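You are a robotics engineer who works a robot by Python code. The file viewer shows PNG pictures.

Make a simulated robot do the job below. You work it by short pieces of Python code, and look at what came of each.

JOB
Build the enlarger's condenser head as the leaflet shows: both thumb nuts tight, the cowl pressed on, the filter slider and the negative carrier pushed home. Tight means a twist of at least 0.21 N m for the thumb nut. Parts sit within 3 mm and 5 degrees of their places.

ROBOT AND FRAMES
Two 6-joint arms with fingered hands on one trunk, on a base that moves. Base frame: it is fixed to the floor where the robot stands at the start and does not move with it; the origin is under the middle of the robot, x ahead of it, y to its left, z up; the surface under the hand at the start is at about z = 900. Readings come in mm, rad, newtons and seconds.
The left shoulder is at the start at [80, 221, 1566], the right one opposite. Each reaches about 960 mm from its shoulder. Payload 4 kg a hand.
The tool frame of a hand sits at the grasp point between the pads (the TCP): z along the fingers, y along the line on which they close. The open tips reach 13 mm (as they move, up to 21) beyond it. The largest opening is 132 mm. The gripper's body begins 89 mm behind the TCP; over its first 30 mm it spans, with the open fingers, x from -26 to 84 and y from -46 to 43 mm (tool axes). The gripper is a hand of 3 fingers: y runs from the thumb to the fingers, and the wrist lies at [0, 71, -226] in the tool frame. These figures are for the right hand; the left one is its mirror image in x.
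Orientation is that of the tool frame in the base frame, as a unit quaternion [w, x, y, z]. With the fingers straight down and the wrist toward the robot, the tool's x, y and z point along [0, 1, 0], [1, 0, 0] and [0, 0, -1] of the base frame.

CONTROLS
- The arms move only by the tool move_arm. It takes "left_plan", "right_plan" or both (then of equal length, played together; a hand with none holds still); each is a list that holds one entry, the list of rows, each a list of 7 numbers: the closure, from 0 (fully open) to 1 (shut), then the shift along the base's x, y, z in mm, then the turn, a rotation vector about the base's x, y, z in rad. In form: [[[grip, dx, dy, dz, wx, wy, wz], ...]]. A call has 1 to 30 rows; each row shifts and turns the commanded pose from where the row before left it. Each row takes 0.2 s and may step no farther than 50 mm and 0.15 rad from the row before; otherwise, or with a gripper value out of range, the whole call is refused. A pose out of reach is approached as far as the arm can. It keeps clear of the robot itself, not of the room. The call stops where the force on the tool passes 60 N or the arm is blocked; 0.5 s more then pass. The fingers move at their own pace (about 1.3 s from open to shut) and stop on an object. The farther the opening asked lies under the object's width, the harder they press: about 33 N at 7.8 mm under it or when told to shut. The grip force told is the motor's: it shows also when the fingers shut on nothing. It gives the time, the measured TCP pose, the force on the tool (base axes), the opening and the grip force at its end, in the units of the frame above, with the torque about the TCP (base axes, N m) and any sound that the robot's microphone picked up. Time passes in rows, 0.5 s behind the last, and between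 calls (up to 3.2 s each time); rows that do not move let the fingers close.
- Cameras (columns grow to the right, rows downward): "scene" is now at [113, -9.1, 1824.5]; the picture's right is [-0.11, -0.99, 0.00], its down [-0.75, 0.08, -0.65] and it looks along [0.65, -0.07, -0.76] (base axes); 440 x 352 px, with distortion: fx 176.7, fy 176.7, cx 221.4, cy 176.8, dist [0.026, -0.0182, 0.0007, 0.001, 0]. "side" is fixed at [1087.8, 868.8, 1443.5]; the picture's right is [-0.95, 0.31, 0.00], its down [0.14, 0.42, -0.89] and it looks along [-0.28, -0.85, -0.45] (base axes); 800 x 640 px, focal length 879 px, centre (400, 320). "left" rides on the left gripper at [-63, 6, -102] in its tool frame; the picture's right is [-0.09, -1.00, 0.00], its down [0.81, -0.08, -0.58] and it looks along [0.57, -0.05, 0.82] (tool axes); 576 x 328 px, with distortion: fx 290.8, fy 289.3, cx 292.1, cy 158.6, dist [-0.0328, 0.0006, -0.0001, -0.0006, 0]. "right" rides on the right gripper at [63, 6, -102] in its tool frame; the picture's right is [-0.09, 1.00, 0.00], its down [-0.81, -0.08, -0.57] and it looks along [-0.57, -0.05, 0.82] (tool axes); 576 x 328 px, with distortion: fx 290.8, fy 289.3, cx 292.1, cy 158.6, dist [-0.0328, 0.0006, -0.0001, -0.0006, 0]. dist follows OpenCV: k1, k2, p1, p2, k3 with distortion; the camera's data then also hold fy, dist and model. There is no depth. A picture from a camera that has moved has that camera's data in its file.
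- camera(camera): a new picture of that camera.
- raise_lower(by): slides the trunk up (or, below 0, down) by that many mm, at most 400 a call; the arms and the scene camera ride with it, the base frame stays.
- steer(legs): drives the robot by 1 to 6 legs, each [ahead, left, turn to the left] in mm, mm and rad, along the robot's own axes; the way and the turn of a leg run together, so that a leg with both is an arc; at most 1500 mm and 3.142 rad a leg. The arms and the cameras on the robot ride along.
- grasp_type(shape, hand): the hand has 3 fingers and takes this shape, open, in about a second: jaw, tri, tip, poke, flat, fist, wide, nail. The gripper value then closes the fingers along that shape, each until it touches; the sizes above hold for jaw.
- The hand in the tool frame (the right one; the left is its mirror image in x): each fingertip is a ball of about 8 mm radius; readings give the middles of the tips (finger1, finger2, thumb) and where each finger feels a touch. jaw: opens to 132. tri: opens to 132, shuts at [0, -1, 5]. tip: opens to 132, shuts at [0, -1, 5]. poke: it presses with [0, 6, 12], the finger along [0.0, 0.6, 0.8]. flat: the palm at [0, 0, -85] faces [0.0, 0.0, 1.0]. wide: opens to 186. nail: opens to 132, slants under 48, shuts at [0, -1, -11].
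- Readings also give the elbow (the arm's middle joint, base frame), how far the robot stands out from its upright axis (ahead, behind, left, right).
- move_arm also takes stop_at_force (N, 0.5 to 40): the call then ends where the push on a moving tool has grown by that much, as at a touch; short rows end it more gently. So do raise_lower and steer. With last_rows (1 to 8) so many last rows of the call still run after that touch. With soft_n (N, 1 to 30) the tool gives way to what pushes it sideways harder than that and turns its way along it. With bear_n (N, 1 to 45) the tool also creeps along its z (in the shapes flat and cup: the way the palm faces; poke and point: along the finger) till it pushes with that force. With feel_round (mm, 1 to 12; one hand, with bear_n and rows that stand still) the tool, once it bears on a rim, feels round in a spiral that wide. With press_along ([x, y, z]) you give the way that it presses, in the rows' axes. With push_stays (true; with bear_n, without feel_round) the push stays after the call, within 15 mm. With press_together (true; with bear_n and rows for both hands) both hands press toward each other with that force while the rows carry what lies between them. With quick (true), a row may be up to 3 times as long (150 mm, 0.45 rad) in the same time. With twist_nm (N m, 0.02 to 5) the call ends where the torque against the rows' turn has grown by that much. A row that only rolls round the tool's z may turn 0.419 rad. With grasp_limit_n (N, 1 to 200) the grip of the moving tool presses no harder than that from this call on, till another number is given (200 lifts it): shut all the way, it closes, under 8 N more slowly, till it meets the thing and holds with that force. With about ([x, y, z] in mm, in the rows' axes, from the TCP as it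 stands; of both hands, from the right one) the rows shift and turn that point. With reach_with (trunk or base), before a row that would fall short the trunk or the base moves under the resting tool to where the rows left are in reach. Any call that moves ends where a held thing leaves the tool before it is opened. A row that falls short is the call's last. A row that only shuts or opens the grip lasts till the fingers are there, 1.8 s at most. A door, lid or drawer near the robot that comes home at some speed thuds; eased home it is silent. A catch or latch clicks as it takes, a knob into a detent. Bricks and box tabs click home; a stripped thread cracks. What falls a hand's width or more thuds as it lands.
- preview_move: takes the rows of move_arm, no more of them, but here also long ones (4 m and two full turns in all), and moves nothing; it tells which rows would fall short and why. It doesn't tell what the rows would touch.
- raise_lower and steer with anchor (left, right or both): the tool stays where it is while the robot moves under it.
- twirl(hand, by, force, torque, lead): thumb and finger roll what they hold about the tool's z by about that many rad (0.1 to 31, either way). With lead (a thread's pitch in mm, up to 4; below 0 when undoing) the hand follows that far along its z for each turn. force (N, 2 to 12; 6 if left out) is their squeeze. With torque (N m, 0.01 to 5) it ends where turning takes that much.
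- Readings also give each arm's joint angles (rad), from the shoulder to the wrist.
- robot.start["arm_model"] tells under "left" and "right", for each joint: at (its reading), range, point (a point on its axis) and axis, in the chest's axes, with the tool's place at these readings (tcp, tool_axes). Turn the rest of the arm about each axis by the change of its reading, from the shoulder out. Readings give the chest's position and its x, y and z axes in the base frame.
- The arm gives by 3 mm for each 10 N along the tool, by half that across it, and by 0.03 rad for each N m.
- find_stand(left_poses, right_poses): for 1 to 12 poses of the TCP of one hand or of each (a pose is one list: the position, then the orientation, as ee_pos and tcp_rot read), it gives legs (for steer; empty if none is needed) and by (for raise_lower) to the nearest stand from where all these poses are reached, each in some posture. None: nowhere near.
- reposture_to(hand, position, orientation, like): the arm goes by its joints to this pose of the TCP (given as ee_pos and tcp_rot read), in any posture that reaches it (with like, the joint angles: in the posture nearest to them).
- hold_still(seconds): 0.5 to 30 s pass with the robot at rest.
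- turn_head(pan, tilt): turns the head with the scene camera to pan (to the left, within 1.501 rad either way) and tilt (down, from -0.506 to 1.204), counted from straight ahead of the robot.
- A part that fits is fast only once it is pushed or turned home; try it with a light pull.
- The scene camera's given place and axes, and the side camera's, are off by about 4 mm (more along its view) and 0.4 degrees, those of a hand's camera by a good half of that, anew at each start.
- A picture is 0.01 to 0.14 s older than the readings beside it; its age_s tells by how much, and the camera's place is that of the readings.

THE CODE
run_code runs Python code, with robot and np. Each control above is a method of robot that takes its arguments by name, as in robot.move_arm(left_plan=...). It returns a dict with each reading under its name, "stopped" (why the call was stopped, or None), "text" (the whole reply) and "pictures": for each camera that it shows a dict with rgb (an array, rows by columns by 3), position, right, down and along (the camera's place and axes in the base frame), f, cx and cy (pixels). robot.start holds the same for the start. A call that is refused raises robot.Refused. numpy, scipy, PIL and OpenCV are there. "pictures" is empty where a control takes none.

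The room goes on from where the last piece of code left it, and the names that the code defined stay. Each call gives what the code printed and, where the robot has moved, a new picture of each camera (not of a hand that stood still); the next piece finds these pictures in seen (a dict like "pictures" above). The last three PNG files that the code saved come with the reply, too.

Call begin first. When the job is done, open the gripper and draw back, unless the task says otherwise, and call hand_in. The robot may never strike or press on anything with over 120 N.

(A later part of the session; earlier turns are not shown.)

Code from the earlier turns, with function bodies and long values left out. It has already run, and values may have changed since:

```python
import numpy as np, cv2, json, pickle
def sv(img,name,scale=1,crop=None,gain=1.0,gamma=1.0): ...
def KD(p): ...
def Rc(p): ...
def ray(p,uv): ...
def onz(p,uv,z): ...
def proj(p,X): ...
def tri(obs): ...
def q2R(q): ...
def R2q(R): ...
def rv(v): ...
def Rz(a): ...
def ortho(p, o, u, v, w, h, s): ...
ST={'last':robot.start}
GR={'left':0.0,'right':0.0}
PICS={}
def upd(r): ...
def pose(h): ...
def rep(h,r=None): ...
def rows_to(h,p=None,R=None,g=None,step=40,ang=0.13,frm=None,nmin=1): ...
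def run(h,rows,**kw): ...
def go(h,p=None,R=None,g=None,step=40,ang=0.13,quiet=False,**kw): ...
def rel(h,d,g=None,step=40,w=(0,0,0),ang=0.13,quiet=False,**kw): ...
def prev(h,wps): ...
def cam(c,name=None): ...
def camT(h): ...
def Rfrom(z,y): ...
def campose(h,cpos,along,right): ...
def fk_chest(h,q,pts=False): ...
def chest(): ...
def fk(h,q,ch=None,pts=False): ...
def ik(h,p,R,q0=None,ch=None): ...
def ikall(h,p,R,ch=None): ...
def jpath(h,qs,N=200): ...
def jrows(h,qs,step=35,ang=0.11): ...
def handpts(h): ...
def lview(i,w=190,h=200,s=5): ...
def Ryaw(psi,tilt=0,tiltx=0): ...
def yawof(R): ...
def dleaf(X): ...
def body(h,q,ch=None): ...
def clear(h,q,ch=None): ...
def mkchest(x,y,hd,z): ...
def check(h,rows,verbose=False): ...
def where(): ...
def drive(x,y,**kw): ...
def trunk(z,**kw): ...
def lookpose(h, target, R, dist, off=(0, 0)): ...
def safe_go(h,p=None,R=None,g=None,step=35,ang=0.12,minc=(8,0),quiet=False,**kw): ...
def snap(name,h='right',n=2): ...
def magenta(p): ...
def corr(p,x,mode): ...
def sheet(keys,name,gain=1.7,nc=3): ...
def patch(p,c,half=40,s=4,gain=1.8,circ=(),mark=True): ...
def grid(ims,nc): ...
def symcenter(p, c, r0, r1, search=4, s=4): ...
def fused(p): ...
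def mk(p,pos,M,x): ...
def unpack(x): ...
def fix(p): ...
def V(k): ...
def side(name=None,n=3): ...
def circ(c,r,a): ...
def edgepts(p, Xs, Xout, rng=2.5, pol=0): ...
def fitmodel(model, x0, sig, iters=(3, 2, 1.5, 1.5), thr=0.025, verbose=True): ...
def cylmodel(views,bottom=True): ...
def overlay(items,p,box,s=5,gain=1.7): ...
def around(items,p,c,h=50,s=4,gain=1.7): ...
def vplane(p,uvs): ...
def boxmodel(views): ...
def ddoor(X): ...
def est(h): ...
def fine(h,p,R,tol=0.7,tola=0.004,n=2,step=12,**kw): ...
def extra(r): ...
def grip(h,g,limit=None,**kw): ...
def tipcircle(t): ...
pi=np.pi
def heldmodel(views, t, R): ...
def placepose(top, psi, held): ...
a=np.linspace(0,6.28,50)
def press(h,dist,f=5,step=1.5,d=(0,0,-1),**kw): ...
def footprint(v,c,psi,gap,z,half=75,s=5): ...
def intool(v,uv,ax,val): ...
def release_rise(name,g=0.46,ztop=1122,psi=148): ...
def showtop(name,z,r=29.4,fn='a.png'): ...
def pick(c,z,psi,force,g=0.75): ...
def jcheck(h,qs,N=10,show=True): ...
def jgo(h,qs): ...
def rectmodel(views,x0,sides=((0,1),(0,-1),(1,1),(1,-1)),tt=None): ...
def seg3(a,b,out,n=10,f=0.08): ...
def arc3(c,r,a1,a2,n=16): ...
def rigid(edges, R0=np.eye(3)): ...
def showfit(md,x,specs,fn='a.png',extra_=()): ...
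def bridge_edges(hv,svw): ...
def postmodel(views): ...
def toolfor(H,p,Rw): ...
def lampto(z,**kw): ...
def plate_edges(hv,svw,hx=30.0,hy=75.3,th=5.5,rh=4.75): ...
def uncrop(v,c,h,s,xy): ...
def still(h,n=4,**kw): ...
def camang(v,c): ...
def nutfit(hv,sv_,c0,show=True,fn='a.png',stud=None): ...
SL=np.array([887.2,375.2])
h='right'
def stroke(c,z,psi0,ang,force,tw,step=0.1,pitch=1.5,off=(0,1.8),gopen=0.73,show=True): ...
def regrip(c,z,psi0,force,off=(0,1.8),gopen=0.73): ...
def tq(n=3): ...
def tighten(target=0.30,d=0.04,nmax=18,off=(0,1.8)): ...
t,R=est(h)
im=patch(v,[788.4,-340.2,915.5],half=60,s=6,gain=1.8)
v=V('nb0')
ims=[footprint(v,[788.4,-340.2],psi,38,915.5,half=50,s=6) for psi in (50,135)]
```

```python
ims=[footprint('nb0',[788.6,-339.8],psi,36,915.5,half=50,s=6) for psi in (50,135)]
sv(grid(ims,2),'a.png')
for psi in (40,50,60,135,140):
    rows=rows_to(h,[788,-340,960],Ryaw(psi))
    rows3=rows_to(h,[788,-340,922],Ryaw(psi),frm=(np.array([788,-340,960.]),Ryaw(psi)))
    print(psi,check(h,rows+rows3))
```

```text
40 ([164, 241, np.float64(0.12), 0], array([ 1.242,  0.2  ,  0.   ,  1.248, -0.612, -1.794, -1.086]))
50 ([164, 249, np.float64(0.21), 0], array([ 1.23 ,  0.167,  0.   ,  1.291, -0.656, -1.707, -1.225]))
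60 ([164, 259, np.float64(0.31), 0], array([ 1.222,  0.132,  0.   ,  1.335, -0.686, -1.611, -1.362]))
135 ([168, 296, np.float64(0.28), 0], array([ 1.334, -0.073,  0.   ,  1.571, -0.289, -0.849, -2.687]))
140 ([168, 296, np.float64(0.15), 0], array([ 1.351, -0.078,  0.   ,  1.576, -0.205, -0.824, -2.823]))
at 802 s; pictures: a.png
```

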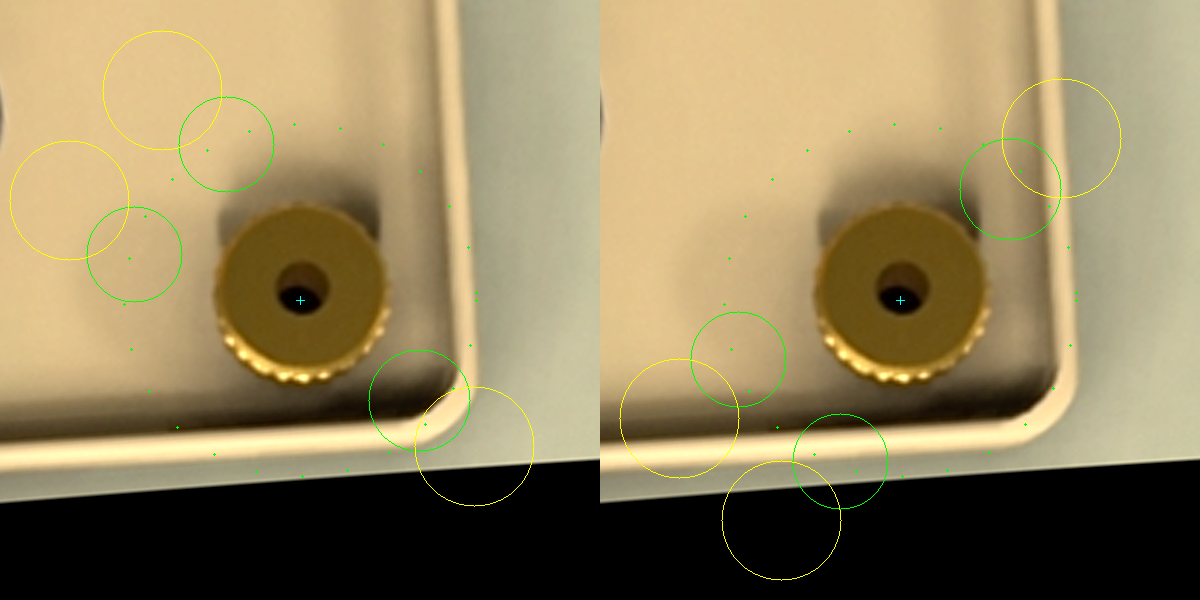

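```python
NB=np.array([788.6,-339.8]); psi=52; u=np.array([np.cos(np.radians(psi)),np.sin(np.radians(psi))])
R0=Ryaw(psi)
safe_go(h,[*(NB+8.5*u),975],R0)
safe_go(h,[*(NB+8.5*u),940],R0,step=12)
fine(h,[*(NB+8.5*u),938],R0)
snap('nb1',n=3)
t,R=est(h)
E=[('nb1',arc3([0,0,0],4.35,0,6.1,20),1),('nb0',arc3([0,0,0],4.35,0,6.1,20),1)]
md=rigid(E); x=fitmodel(md,[788.6,-339.8,920.8,0,0,0],np.array([3,3,1,.001,.001,.001]),iters=(4,2.5,1.5,1.2),thr=0.012)
print(R.T@(x[:3]-t))
sv(V('nb1')['rgb'],'a.png',scale=2.5,gain=1.7)
```

```text
right t 804.3 pos [ 791.2 -330.9  974.3] z [-0.006 -0.006 -1.   ] y [ 0.613  0.79  -0.009] F [-0.6, 0.0, -0.8] T [0.01, 0.02, 0.02] gap 40.0 gf 0.0 stop None {}
right t 805.5 pos [ 793.7 -333.3  940.7] z [ 0.001 -0.003 -1.   ] y [ 0.61   0.793 -0.001] F [0.2, -0.3, -0.4] T [0.0, 0.02, -0.02] gap 40.0 gf 0.0 stop None {}
fine [ 793.888 -333.52   937.212] err [ 0.055 -0.418 -0.788] ang mrad [ 0.52  -5.768 -1.858] F [0.3, -0.7, 0.4]
[ 788.505 -340.365  919.655    0.       0.       0.   ] n 28 of 40 med 0.105
[ 0.085 -8.777 17.522]
at 807 s; pictures: scene, right, side, a.png
```

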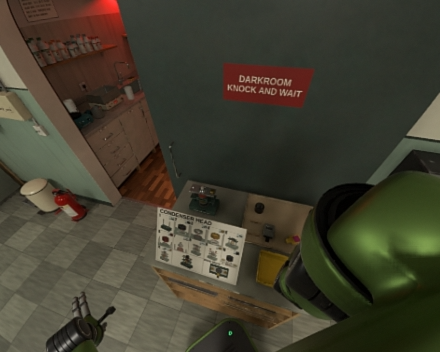

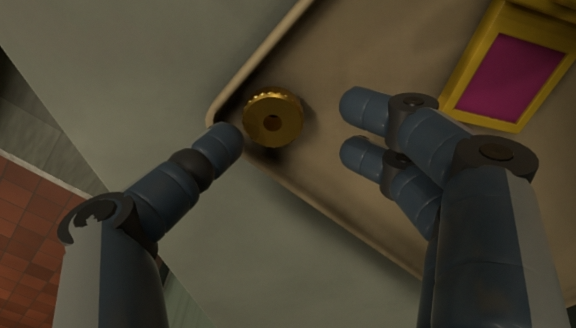

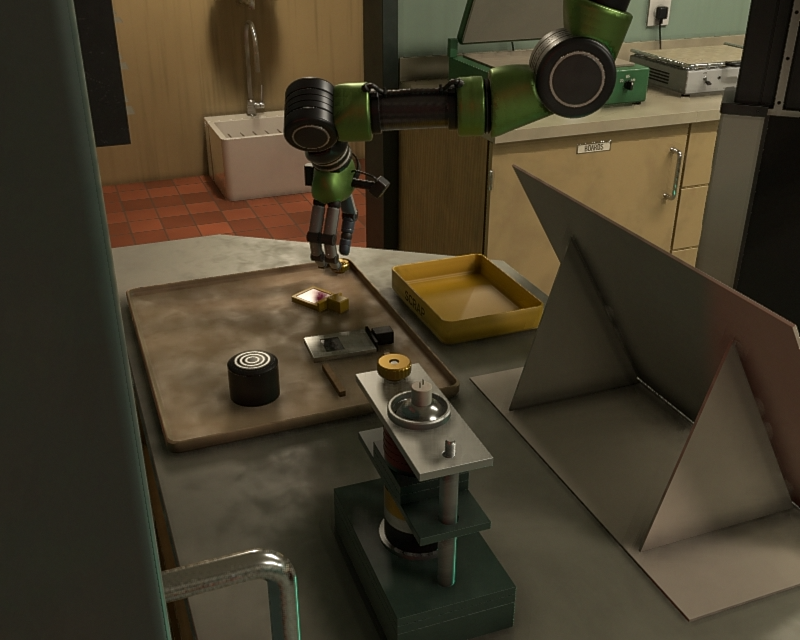

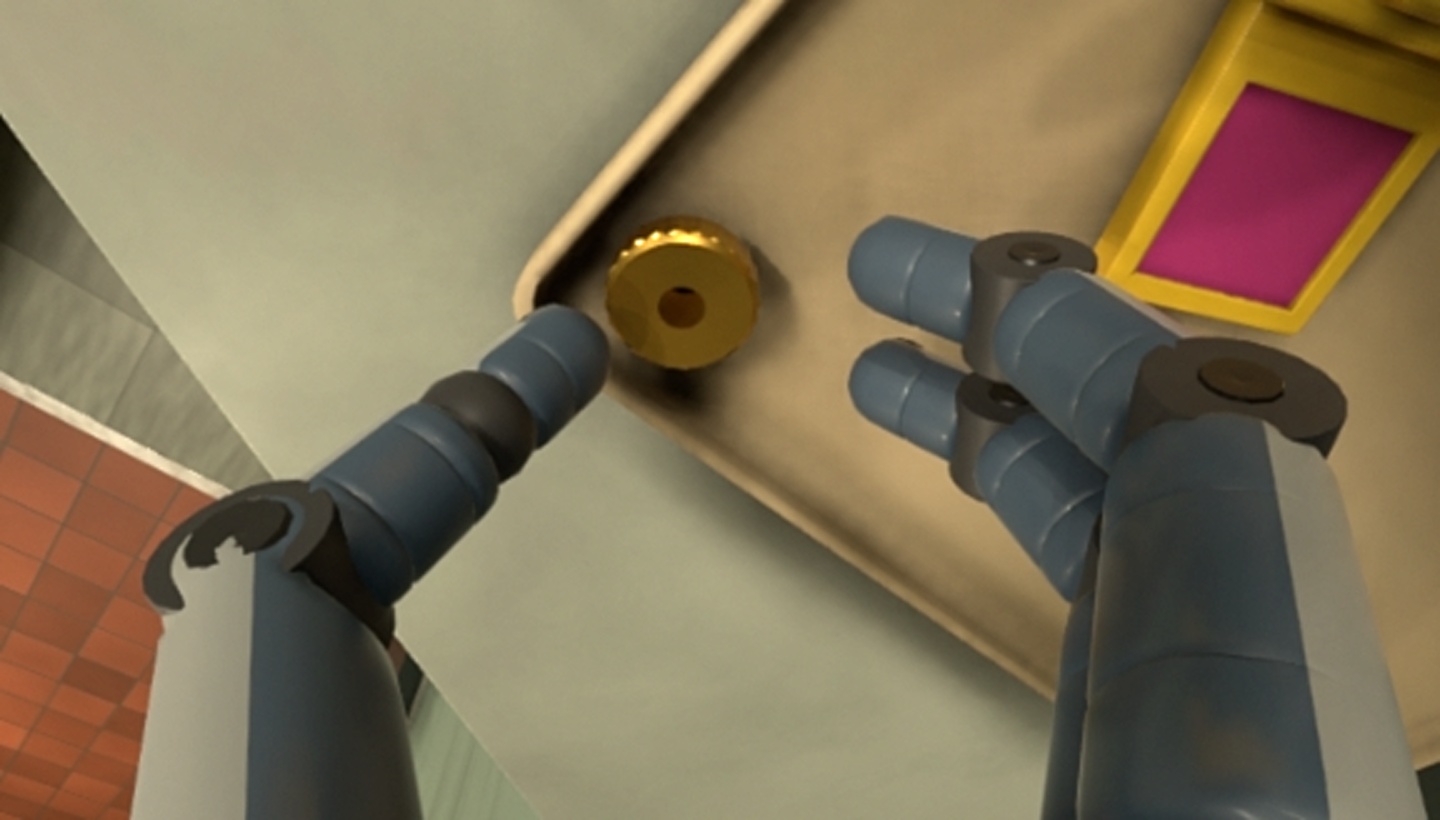

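```python
rows=[[0.70,*(-0.35*u),-2.5,0,0,0]]*2+[[0.70,0,0,-1.4,0,0,0]]*4
r=run(h,[[float(q) for q in w] for w in rows],stop_at_force=2); rep(h,r); print(est(h)[0])
if not r['stopped']:
    rows=[[0.70,*(1.0*u),-0.8,0,0,0]]*4+[[0.70,*(1.0*u),-0.3,0,0,0]]*3
    r=run(h,[[float(q) for q in w] for w in rows],stop_at_force=2); rep(h,r); print(est(h)[0])
snap('nb2',n=3)
sv(V('nb2')['rgb'],'a.png',scale=2.5,gain=1.7)
```

```text
right t 808.9 pos [ 794.6 -334.3  928.3] z [ 0.004 -0.001 -1.   ] y [0.618 0.786 0.001] F [0.6, -0.5, 0.3] T [-0.05, 0.03, 0.01] gap 40.3 gf 0.2 stop None {'right_touch': [None, None, [-1.0, -22.3, 8.0]]}
[ 794.224 -334.6    928.35 ]
right t 810.7 pos [ 797.5 -329.8  924.3] z [ 0.004 -0.001 -1.   ] y [0.618 0.786 0.001] F [0.1, 0.3, -0.1] T [0.02, -0.03, 0.01] gap 39.5 gf 0.1 stop None {'right_touch': [None, None, [-0.2, -20.3, 3.8]]}
[ 798.039 -329.135  923.53 ]
at 811 s; pictures: scene, right, side, a.png
```

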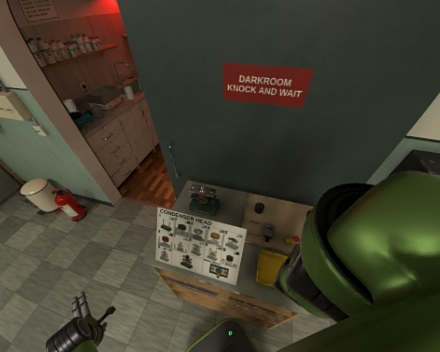

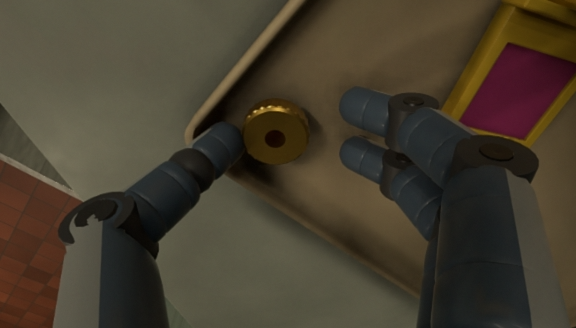

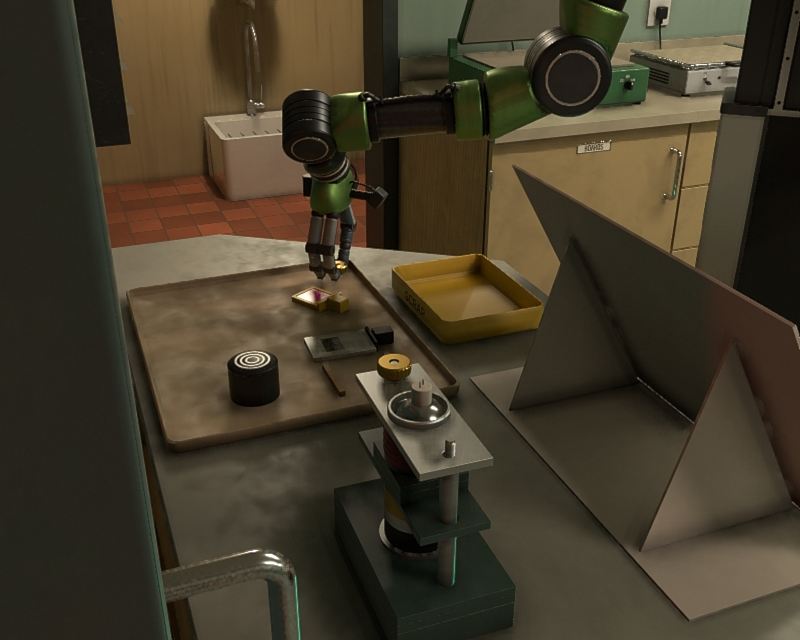

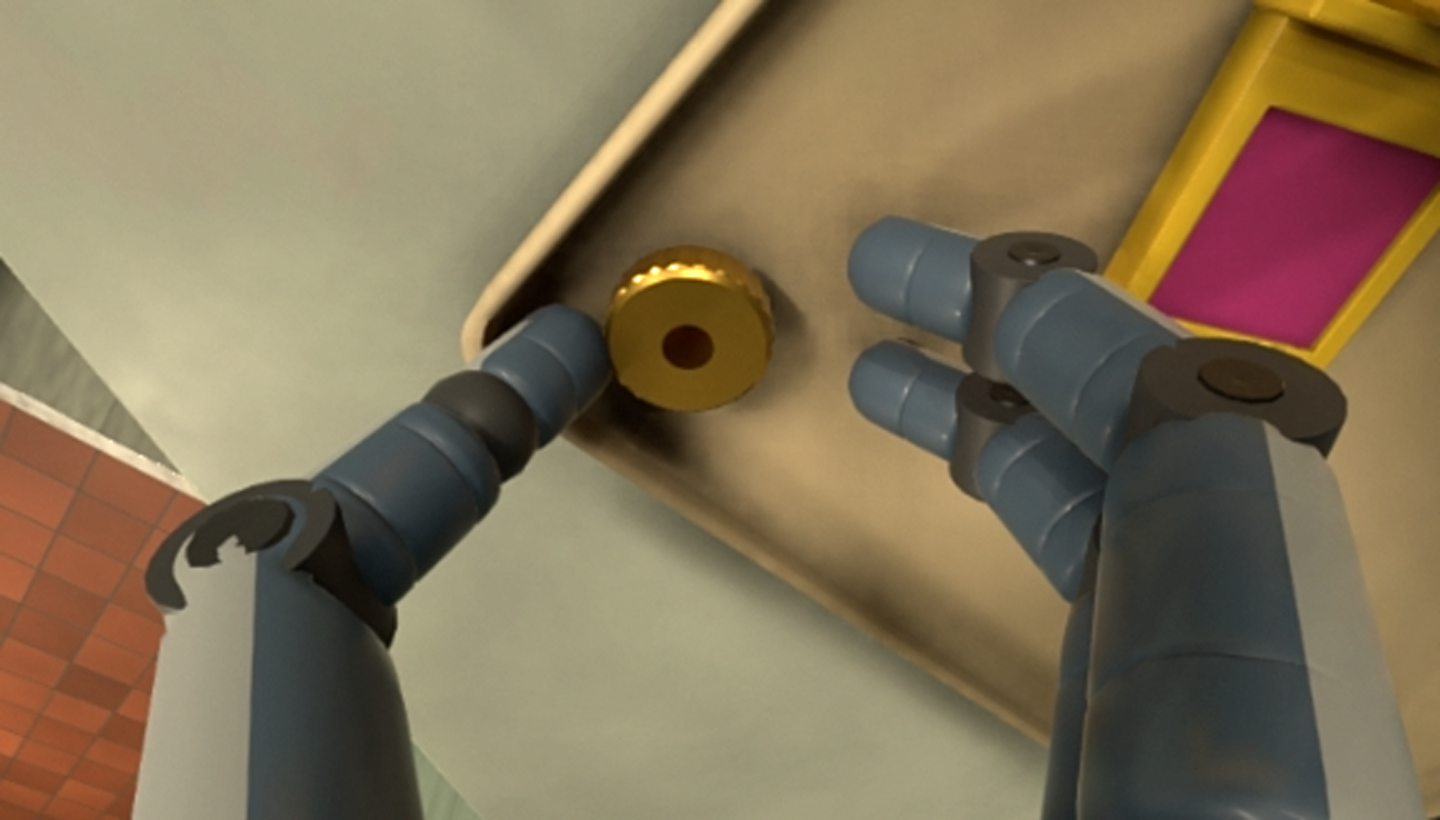

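```python
r=run(h,[[0.70,0.3,0.4,-0.6,0,0,0]]*3,stop_at_force=2); rep(h,r); print(est(h)[0])
r=run(h,[[float(g),0,0,0,0,0,0] for g in np.linspace(0.73,0.86,6)]+[[1.0,0,0,0,0,0,0]]*3,grasp_limit_n=10); GR[h]=1.0; rep(h,r)
print(still(h))
rel(h,[0,0,24],step=6)
snap('nb3',n=3)
t,R=est(h); c0=t+R@np.array([0,1.5,1.5]); ah=camang('nb3',c0)
E=[('nb3',arc3([0,0,0],4.35,0,6.1,20),1),('nb3',arc3([0,0,0],13.1,ah+pi-0.9,ah+pi+0.9,12),0),('nb3',arc3([0,0,-10.5],14,ah-0.7,ah+0.5,10),0)]
md=rigid(E); x=fitmodel(md,list(c0)+[0,0,0],np.array([3,3,3,.03,.03,.001]),iters=(5,2.5,1.5,1.2),thr=0.012)
print(R.T@(x[:3]-t))
showfit(md,x,[('nb3',c0-[0,0,8],66,6,2.2)],'a.png')
```

```text
right t 811.6 pos [ 799.7 -327.4  922.7] z [ 0.004  0.001 -1.   ] y [0.618 0.786 0.003] F [0.2, 0.2, 0.6] T [-0.02, 0.0, -0.02] gap 39.6 gf 0.1 stop None {'right_touch': [None, None, [-0.1, -19.3, 3.9]]}
[ 799.204 -327.696  922.957]
right t 814.0 pos [ 799.8 -327.3  922.6] z [ 0.004  0.001 -1.   ] y [0.618 0.786 0.003] F [0.1, 1.3, 0.0] T [0.04, 0.02, -0.02] gap 24.1 gf 7.2 stop None {'right_touch': [[8.4, 13.9, 4.8], [-7.8, 12.9, 4.3], [0.2, -10.9, 2.8]]}
(array([ 0.08, -0.12, -0.06]), array([-0.02,  0.01,  0.01]))
right t 816.1 pos [ 799.6 -327.3  945.4] z [ 0.004  0.001 -1.   ] y [0.618 0.786 0.003] F [-0.3, 0.7, -0.8] T [0.02, 0.01, 0.02] gap 24.0 gf 6.7 stop None {'right_touch': [[8.0, 13.4, 3.8], [-7.9, 13.6, 3.1], [0.2, -10.9, 2.7]]}
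[ 800.393 -325.208  944.351   -0.004   -0.008    0.   ] n 39 of 42 med 0.2
[0.62  2.515 1.441]
at 816 s; pictures: scene, right, side, a.png
```

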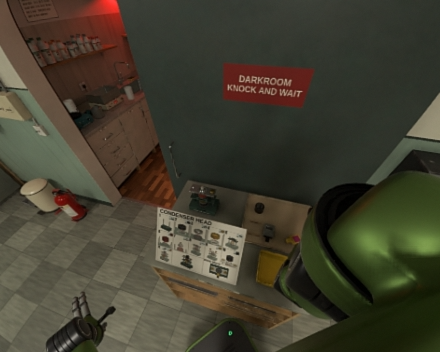

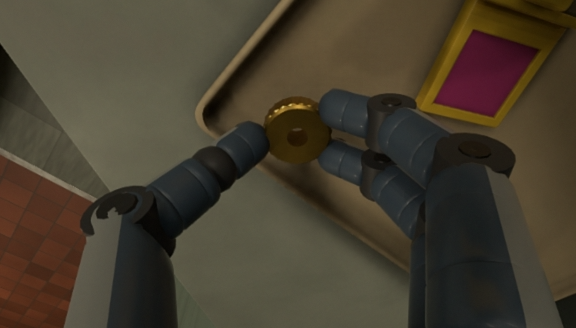

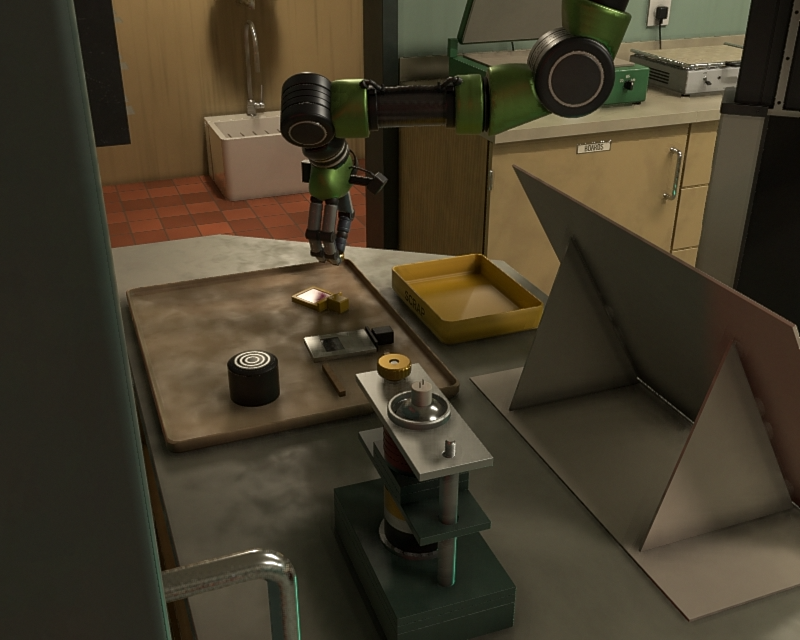

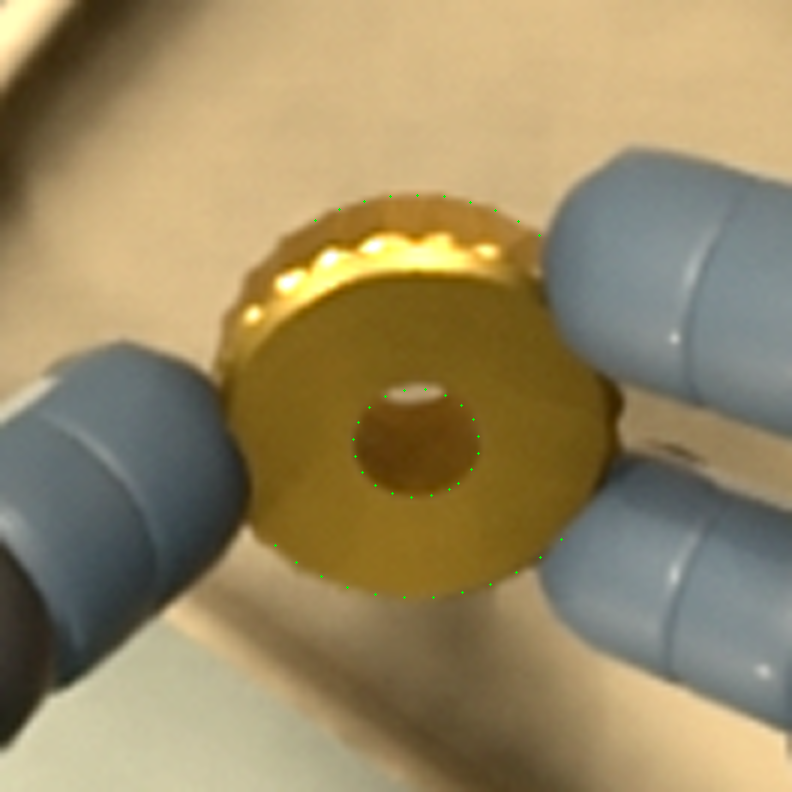

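```python
Hn=np.array([0.6,2.5,1.45])
rel(h,[15,20,110],step=20)
safe_go(h,[850,-230,1110],Ryaw(110),step=25)
safe_go(h,[940,100,1140],Ryaw(135),step=30)
R0=Ryaw(180); p=np.array([*SL,1130.])-R0@Hn
rows=rows_to(h,[905,300,1150],Ryaw(170)); print(check(h,rows)[0])
for psi in (135,150,180,200):
    rows2=rows_to(h,[*SL,1083],Ryaw(psi),frm=(np.array([905,300,1150.]),Ryaw(170))); print(psi,check(h,rows+rows2))
```

```text
right t 817.7 pos [ 814.1 -311.2 1046.6] z [ 0.005  0.002 -1.   ] y [0.618 0.786 0.005] F [-0.7, 0.5, -0.3] T [-0.01, -0.01, -0.01] gap 22.1 gf 7.3 stop None {'right_touch': [[8.2, 14.4, 5.1], [-7.9, 12.4, 5.6], [-0.3, -10.6, 4.0]]}
right t 820.2 pos [ 850.2 -229.1 1108.7] z [ 0.004  0.001 -1.   ] y [-0.344  0.939 -0.001] F [0.2, -0.6, -0.7] T [0.01, 0.0, -0.03] gap 21.6 gf 7.6 stop None {'right_touch': [[7.7, 14.8, 4.8], [-7.6, 13.0, 4.9], [-0.1, -11.2, 4.2]]}
right t 823.3 pos [ 939.8  101.  1141.5] z [-0.001  0.002 -1.   ] y [-0.706  0.708  0.002] F [0.5, 0.6, -0.5] T [0.03, -0.02, 0.0] gap 22.0 gf 6.8 stop None {'right_touch': [[7.4, 14.1, 4.4], [-8.1, 13.1, 5.1], [0.4, -10.9, 3.4]]}
[76, 136, np.float64(0.33), 0]
135 ([76, 136, np.float64(0.18), np.float64(20.4)], array([-0.049,  1.082,  0.   ,  0.212, -0.696, -1.384, -1.251]))
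150 ([76, 136, np.float64(0.18), np.float64(9.1)], array([-0.051,  1.076,  0.   ,  0.212, -0.731, -1.255, -1.455]))
180 ([76, 136, np.float64(0.33), 0], array([-0.032,  0.849,  0.   ,  0.66 , -0.604, -1.118, -2.063]))
200 ([76, 136, np.float64(0.33), 0], array([-0.003,  0.763,  0.   ,  0.819, -0.404, -0.998, -2.484]))
at 823 s; pictures: scene, right, side
```

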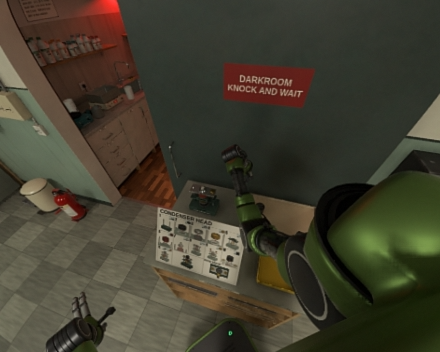

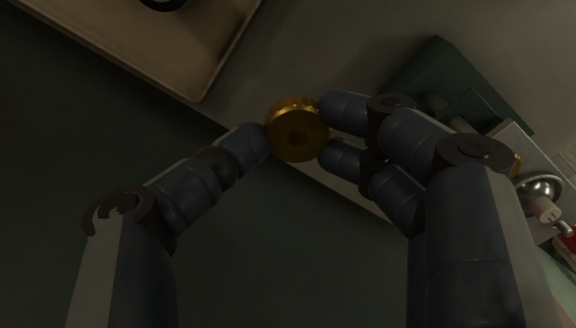

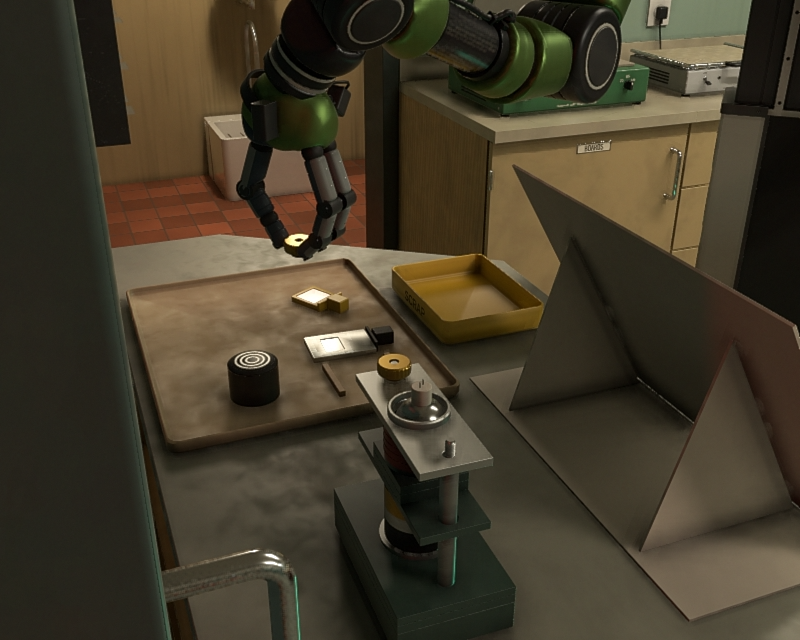

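```python
rel(h,[0,0,25],step=20)
drive(196,32)
print(ST if False else '')
rows=rows_to(h,[905,300,1150],Ryaw(170)); print(check(h,rows)[0])
for psi in (135,150,180,200):
    rows2=rows_to(h,[*SL,1083],Ryaw(psi),frm=(np.array([905,300,1150.]),Ryaw(170))); print(psi,check(h,rows+rows2))
```

```text
right t 824.1 pos [ 938.6  101.4 1167.2] z [ 0.001  0.003 -1.   ] y [-0.706  0.708  0.001] F [0.6, 0.4, 0.0] T [-0.01, -0.03, -0.02] gap 22.4 gf 6.8 stop None {'right_touch': [[8.0, 14.7, 4.4], [-7.3, 13.0, 4.8], [0.4, -10.6, 3.0]]}
drive None [191.0, 30.5, 0.887] [195.9, 30.7, 1586.8] [651.0, 290.0, 346.0, 534.0]

[76, 141, np.float64(0.3), 0]
135 ([76, 141, np.float64(0.3), 0], array([ 0.042,  0.795,  0.   ,  0.758, -0.699, -1.596, -1.517]))
150 ([76, 141, np.float64(0.3), 0], array([ 0.044,  0.711,  0.   ,  0.911, -0.685, -1.48 , -1.764]))
180 ([76, 141, np.float64(0.3), 0], array([ 0.072,  0.592,  0.   ,  1.12 , -0.518, -1.237, -2.277]))
200 ([74, 141, np.float64(0.3), 0], array([ 0.107,  0.545,  0.   ,  1.199, -0.304, -1.113, -2.668]))
at 826 s; pictures: scene, right, left, side
```

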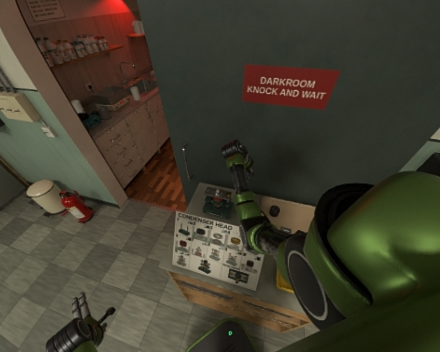

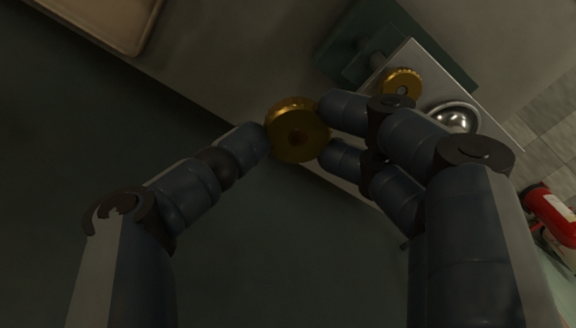

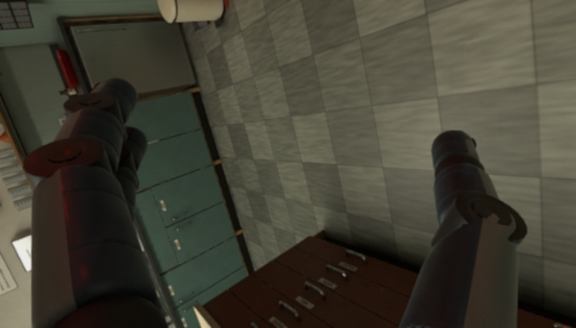

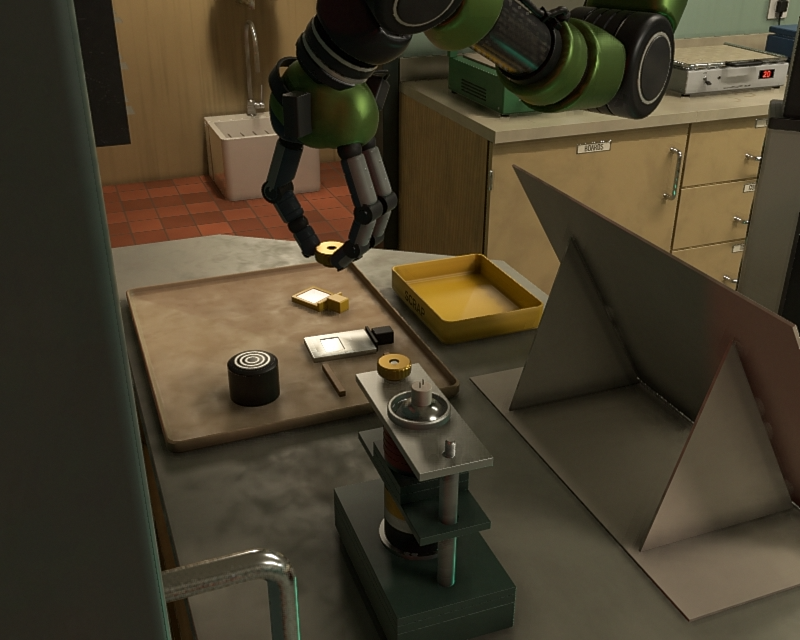

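```python
safe_go(h,[900,340,1155],Ryaw(175),step=25)
R0=Ryaw(190); p=np.array([*SL,1125.])-R0@Hn
safe_go(h,p,R0,step=15)
p=np.array([*SL,1099.])-R0@Hn
safe_go(h,p,R0,step=8)
fine(h,p,R0)
snap('nb4',n=3); side('nb4s',3)
t,R=est(h)
x=nutfit('nb4','nb4s',t+R@Hn,stud=SL)
print(x, t+R@Hn)
```

```text
right t 828.1 pos [ 901.4  345.1 1154.1] z [-0.004 -0.001 -1.   ] y [-0.996  0.086  0.004] F [0.1, -0.3, -0.4] T [-0.01, 0.01, -0.01] gap 22.4 gf 6.5 stop None {'right_touch': [[7.7, 14.9, 4.0], [-7.0, 13.4, 5.1], [-0.2, -11.1, 2.6]]}
right t 829.2 pos [ 890.3  374.3 1124.8] z [ 0.01  -0.003 -1.   ] y [-0.985 -0.173 -0.009] F [0.4, 0.3, -0.5] T [-0.04, -0.02, 0.03] gap 22.4 gf 6.5 stop None {'right_touch': [[8.3, 14.4, 4.4], [-7.4, 13.7, 5.3], [-0.1, -11.0, 3.2]]}
right t 830.5 pos [ 888.4  376.5 1100.7] z [-0.006  0.002 -1.   ] y [-0.985 -0.175  0.005] F [0.9, -0.7, -0.8] T [0.04, -0.01, 0.03] gap 22.4 gf 7.0 stop None {'right_touch': [[8.1, 13.9, 4.1], [-8.0, 12.4, 5.8], [0.5, -11.6, 3.3]]}
fine [ 889.75   375.788 1101.854] err [ 0.192 -0.437  1.404] ang mrad [-6.034  0.469 -0.062] F [-0.2, 0.6, -0.1]
[ 887.108  375.671 1098.587   -0.002   -0.037    0.   ] n 71 of 78 med 0.205
[ 887.108  375.671 1098.587   -0.002   -0.037    0.   ] [ 887.391  374.754 1100.411]
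at 832 s; pictures: scene, right, side, a.png
```

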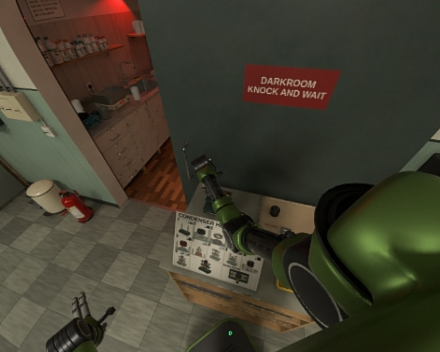

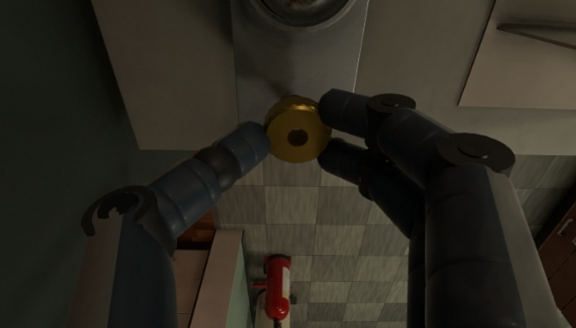

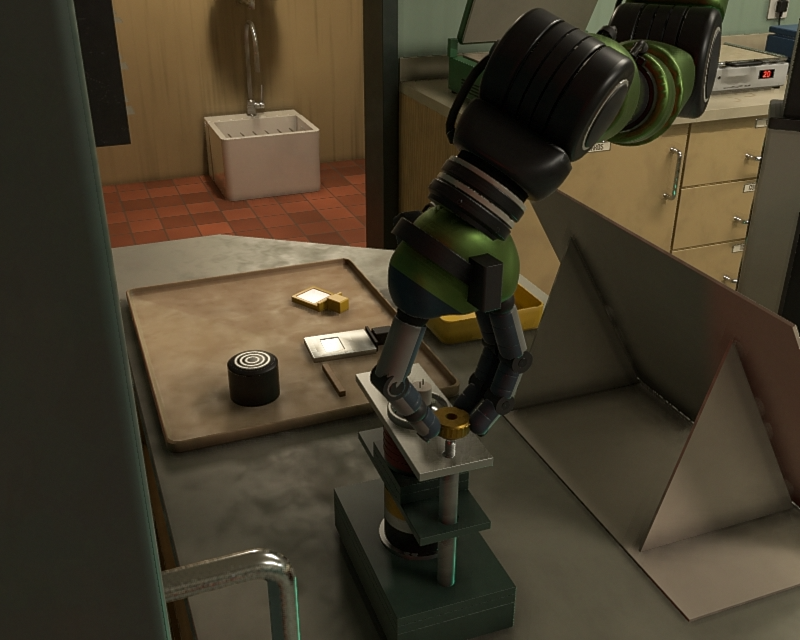

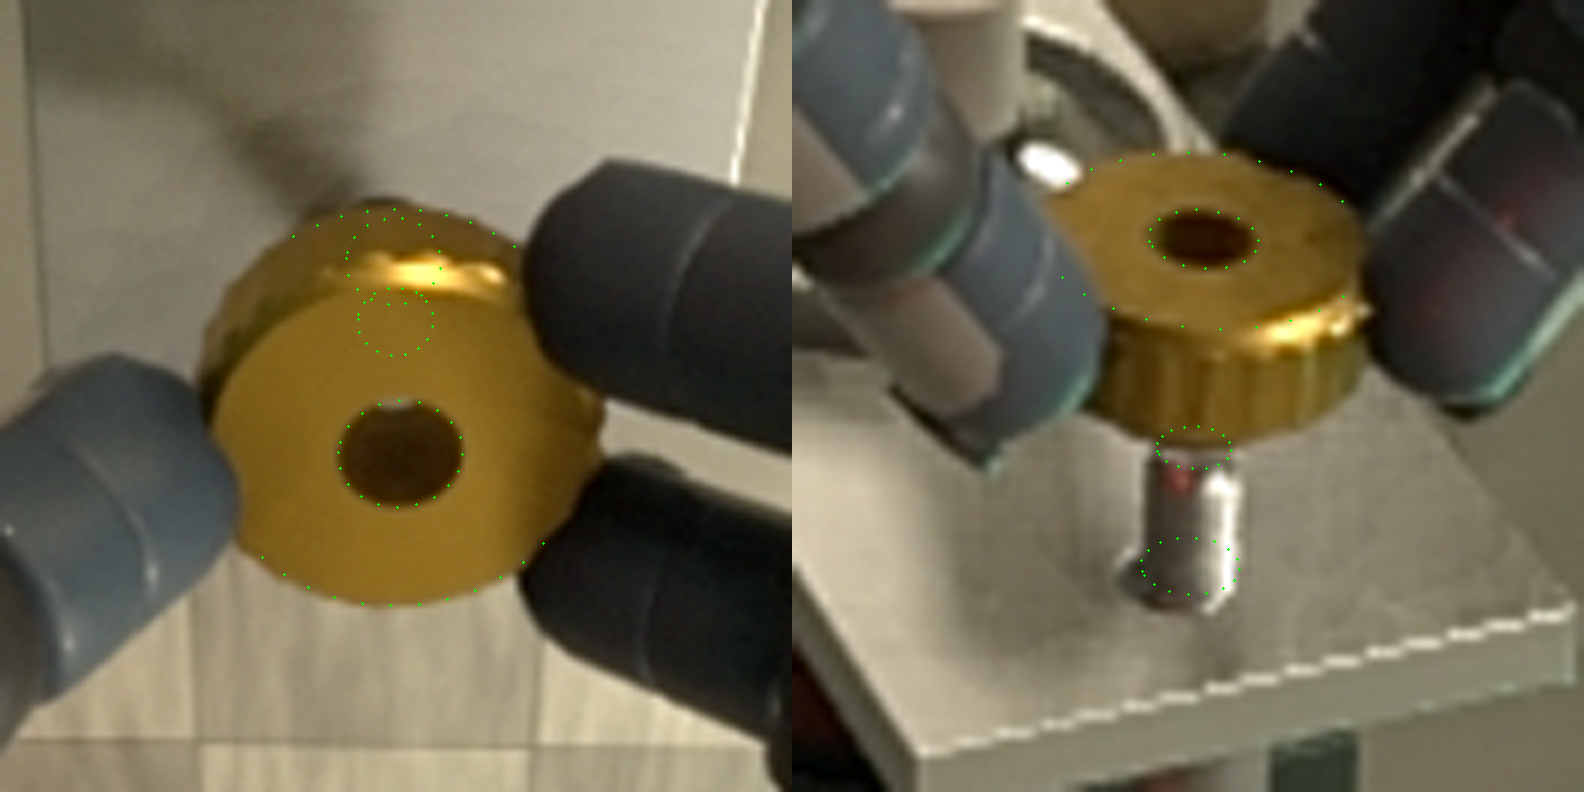

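```python
t,R=est(h); ab=np.array([887.6,375.7,1083.6])-t
r=run(h,[[1.0,-0.1,-0.1,-0.5,0,0.011,0]]*2,about=[float(q) for q in ab])
r,t,R=press(h,16,f=3,step=1.0)
print(still(h))
snap('nb5',n=3); side('nb5s',3)
t,R=est(h)
x=nutfit('nb5','nb5s',t+R@Hn-[0,0,1],stud=SL)
print(x, t+R@Hn)
```

```text
press [ 889.834  375.746 1088.87 ] [-0.021 -0.005 -1.   ] F [-0.1, 0.8, 0.7] T [0.01, 0.05, 0.01] stopped in row 16 (right hand): the forc []
(array([-0.02,  0.56,  0.28]), array([ 0.03, -0.01,  0.03]))
[ 887.192  375.561 1085.852    0.008   -0.003    0.   ] n 72 of 78 med 0.2
[ 887.192  375.561 1085.852    0.008   -0.003    0.   ] [ 887.054  374.679 1087.424]
at 837 s; pictures: scene, right, side, a.png
```

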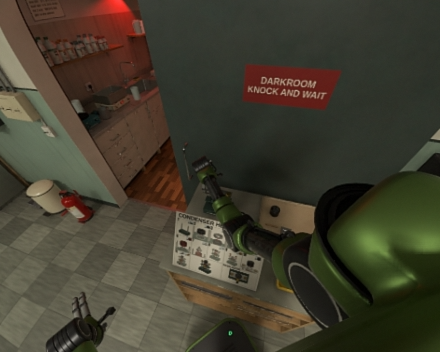

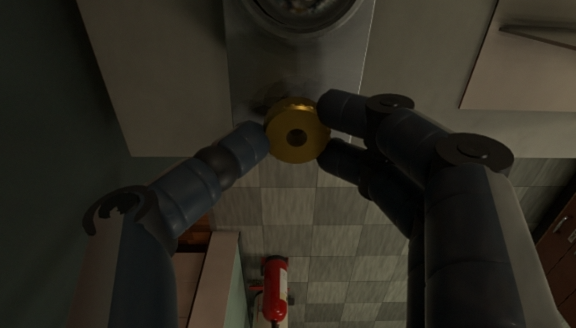

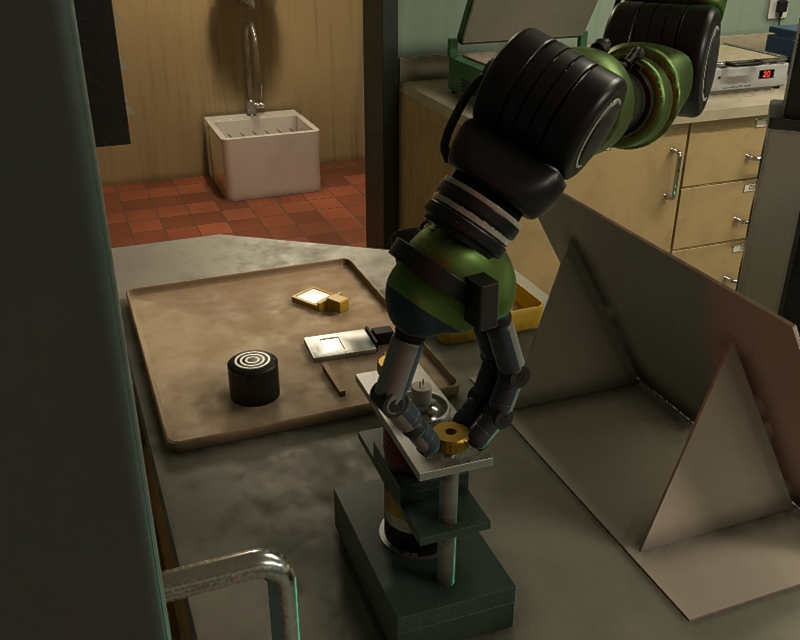

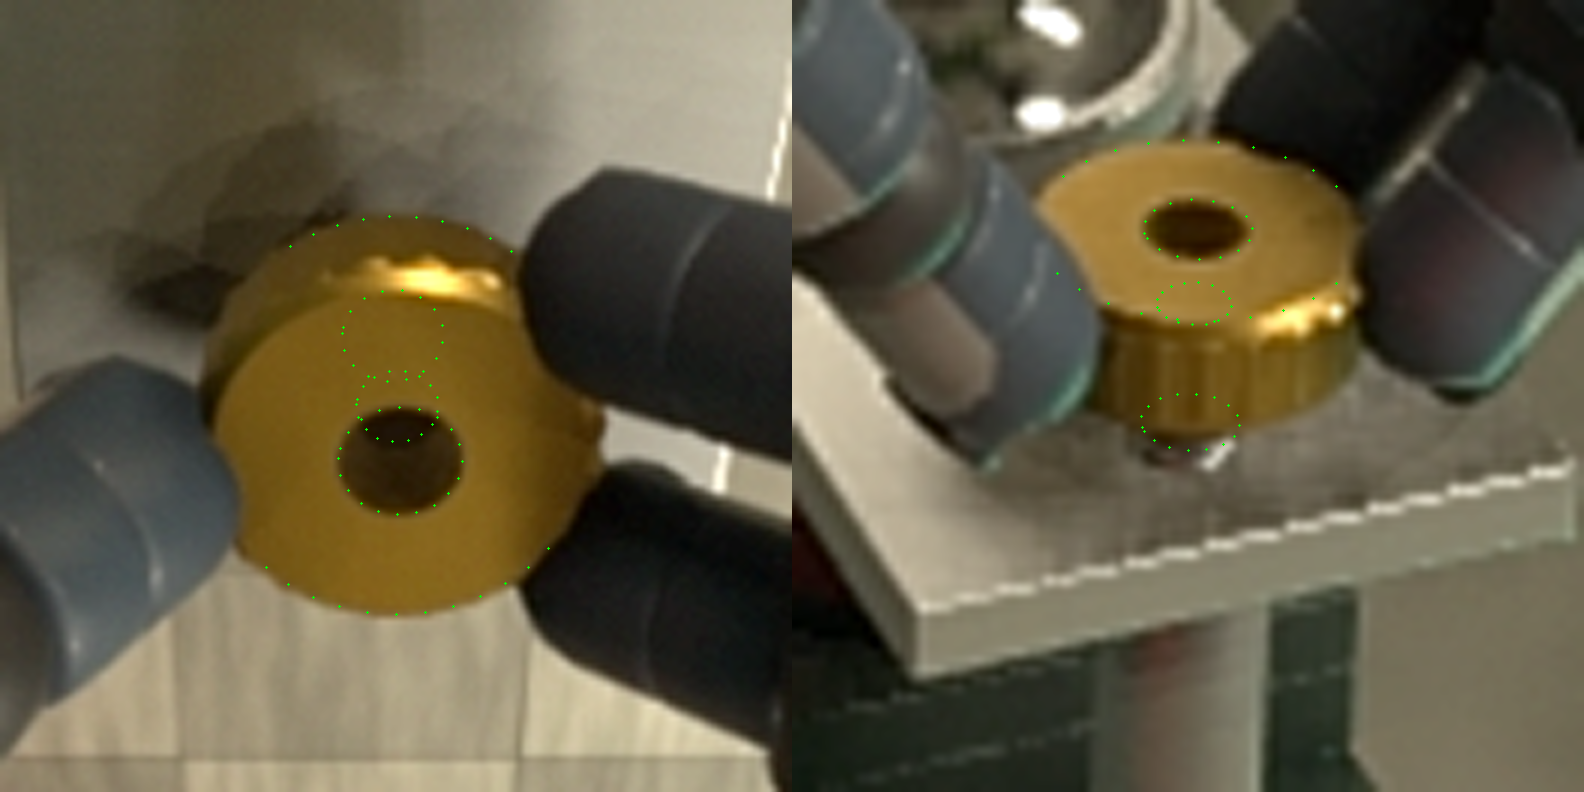

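```python
t,R=est(h); ab=np.array([887.2,375.3,0])-t
r=run(h,[[1.0,0,0,0,0,0,-0.1]]*8,about=[float(ab[0]),float(ab[1]),0.0],bear_n=3,twist_nm=0.2); rep(h,r)
z=1087.4
for i in range(12):
    r=stroke([887.2,375.4],z,196,1.0,12,0.12,pitch=1.25); z-=0.19
    if r['stopped']: break
snap('nb6',n=3); side('nb6s',3)
x=nutfit('nb6','nb6s',[887.2,375.4,1083.5],stud=SL)
```

```text
right t 839.2 pos [ 888.6  374.2 1088.4] z [-0.016  0.01  -1.   ] y [-0.81   0.585  0.019] F [1.8, -1.7, 2.8] T [0.0, -0.02, 0.02] gap 21.6 gf 10.3 stop None {'right_touch': [[8.1, 13.5, 4.3], [-7.5, 13.0, 4.9], [-0.9, -11.4, 4.1]]}
stroke: z 1087.5 psi 138.4 F0 [ 0.14  0.7  -0.1 ] T0 [-0.01  0.01  0.01] F [ 2.63 -0.39 -0.13] T [0.013 0.02  0.03 ] [0.03, 0.04, 0.02] gf 11.4  []
fine [ 887.175  375.146 1086.518] err [-1.755 -0.75  -0.692] ang mrad [-5.583  7.072  1.676] F [0.1, -0.3, -1.0]
stroke: z 1086.8 psi 138.6 F0 [0.79 0.41 0.18] T0 [0.   0.03 0.01] F [-0.71 -2.   -0.14] T [-0.017  0.003  0.033] [0.03, 0.02, 0.05] gf 12.0  []
fine [ 888.49   375.521 1086.022] err [-0.44  -0.375 -0.998] ang mrad [ 1.413 -2.426  2.251] F [-1.2, 0.5, -1.1]
stroke: z 1085.7 psi 138.7 F0 [ 0.71  0.19 -0.05] T0 [-0.01  0.02 -0.03] F [ 2.34 -1.08  0.09] T [0.    0.013 0.01 ] [0.02, 0.02, -0.01] gf 11.9  []
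fine [ 888.589  376.219 1087.029] err [-0.341  0.323  0.199] ang mrad [4.836 4.423 2.685] F [-1.2, 0.2, -0.5]
stroke: z 1086.9 psi 138.7 F0 [-0.26  0.95  0.1 ] T0 [ 0.    0.02 -0.01] F [-0.29 -2.56  0.06] T [0.    0.027 0.023] [0.04, 0.03, 0.0] gf 12.0  []
fine [ 889.24   375.072 1086.276] err [ 0.31  -0.824 -0.364] ang mrad [ 3.274  4.679 -2.163] F [-0.4, 0.0, 1.0]
stroke: z 1086.4 psi 138.6 F0 [-0.5  -1.25  0.04] T0 [ 0.02 -0.02  0.01] F [-1.16 -2.2  -0.15] T [0.013 0.04  0.017] [0.03, -0.02, 0.04] gf 12.0  []
fine [ 888.759  376.344 1086.768] err [-0.171  0.448  0.318] ang mrad [3.152 4.633 1.401] F [-0.8, 0.0, 0.0]
stroke: z 1086.1 psi 138.6 F0 [-0.36  0.    0.01] T0 [-0.04 -0.02  0.02] F [2.76 0.31 0.53] T [0.013 0.003 0.013] [0.03, 0.0, 0.01] gf 12.0  []
fine [ 888.613  375.265 1085.7  ] err [-0.317 -0.631 -0.56 ] ang mrad [3.486 1.188 1.787] F [0.5, -0.2, 0.5]
stroke: z 1085.4 psi 138.7 F0 [-1.45 -0.26  0.1 ] T0 [-0.03  0.04 -0.01] F [-1.48  0.57  0.06] T [0.03  0.03  0.017] [0.01, 0.04, 0.0] gf 11.2  []
fine [ 888.259  376.514 1085.786] err [-0.671  0.618 -0.284] ang mrad [-1.286  1.323 -0.11 ] F [0.5, -0.2, -0.3]
stroke: z 1085.4 psi 138.8 F0 [-0.72  1.5   0.13] T0 [0.01 0.02 0.01] F [ 2.28  1.87 -1.38] T [0.013 0.007 0.033] [0.0, 0.05, 0.05] gf 12.2  []
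stroke: z 1084.6 psi 138.3 F0 [0.76 0.56 0.11] T0 [0.   0.03 0.02] F [ 1.49 -1.32 -0.05] T [-0.01 -0.01  0.01] [0.03, -0.03, 0.03] gf 8.2  []
fine [ 886.86   375.056 1085.826] err [-2.07  -0.84   0.136] ang mrad [3.602 3.099 0.994] F [0.0, -0.3, 0.5]
stroke: z 1085.7 psi 138.3 F0 [ 2.33  0.45 -0.04] T0 [-0.01 -0.01 -0.05] F [ 2.53  1.31 -0.08] T [0.01  0.003 0.04 ] [0.04, 0.06, 0.02] gf 12.0  []
fine [ 888.626  376.099 1083.943] err [-0.305  0.203 -1.557] ang mrad [ 4.522  3.891 -1.146] F [0.3, 0.0, 0.0]
stroke: z 1084.5 psi 138.9 F0 [-0.22 -0.2   0.  ] T0 [-0.01 -0.03  0.  ] F [-0.37 -1.69  0.06] T [-0.013  0.013  0.023] [0.02, 0.03, 0.02] gf 8.3  []
fine [ 890.171  376.698 1085.403] err [1.241 0.802 0.093] ang mrad [ 1.555  3.565 -0.548] F [-1.0, 0.6, -0.9]
stroke: z 1084.9 psi 138.8 F0 [-0.7  -1.3  -0.24] T0 [-0.02  0.03 -0.01] F [ 1.11 -2.53  0.25] T [-0.013  0.01   0.053] [0.04, 0.06, 0.06] gf 12.1  []
[ 887.758  375.279 1083.33     0.007   -0.012   -0.   ] n 77 of 78 med 0.23
at 973 s; pictures: scene, right, side, a.png
```

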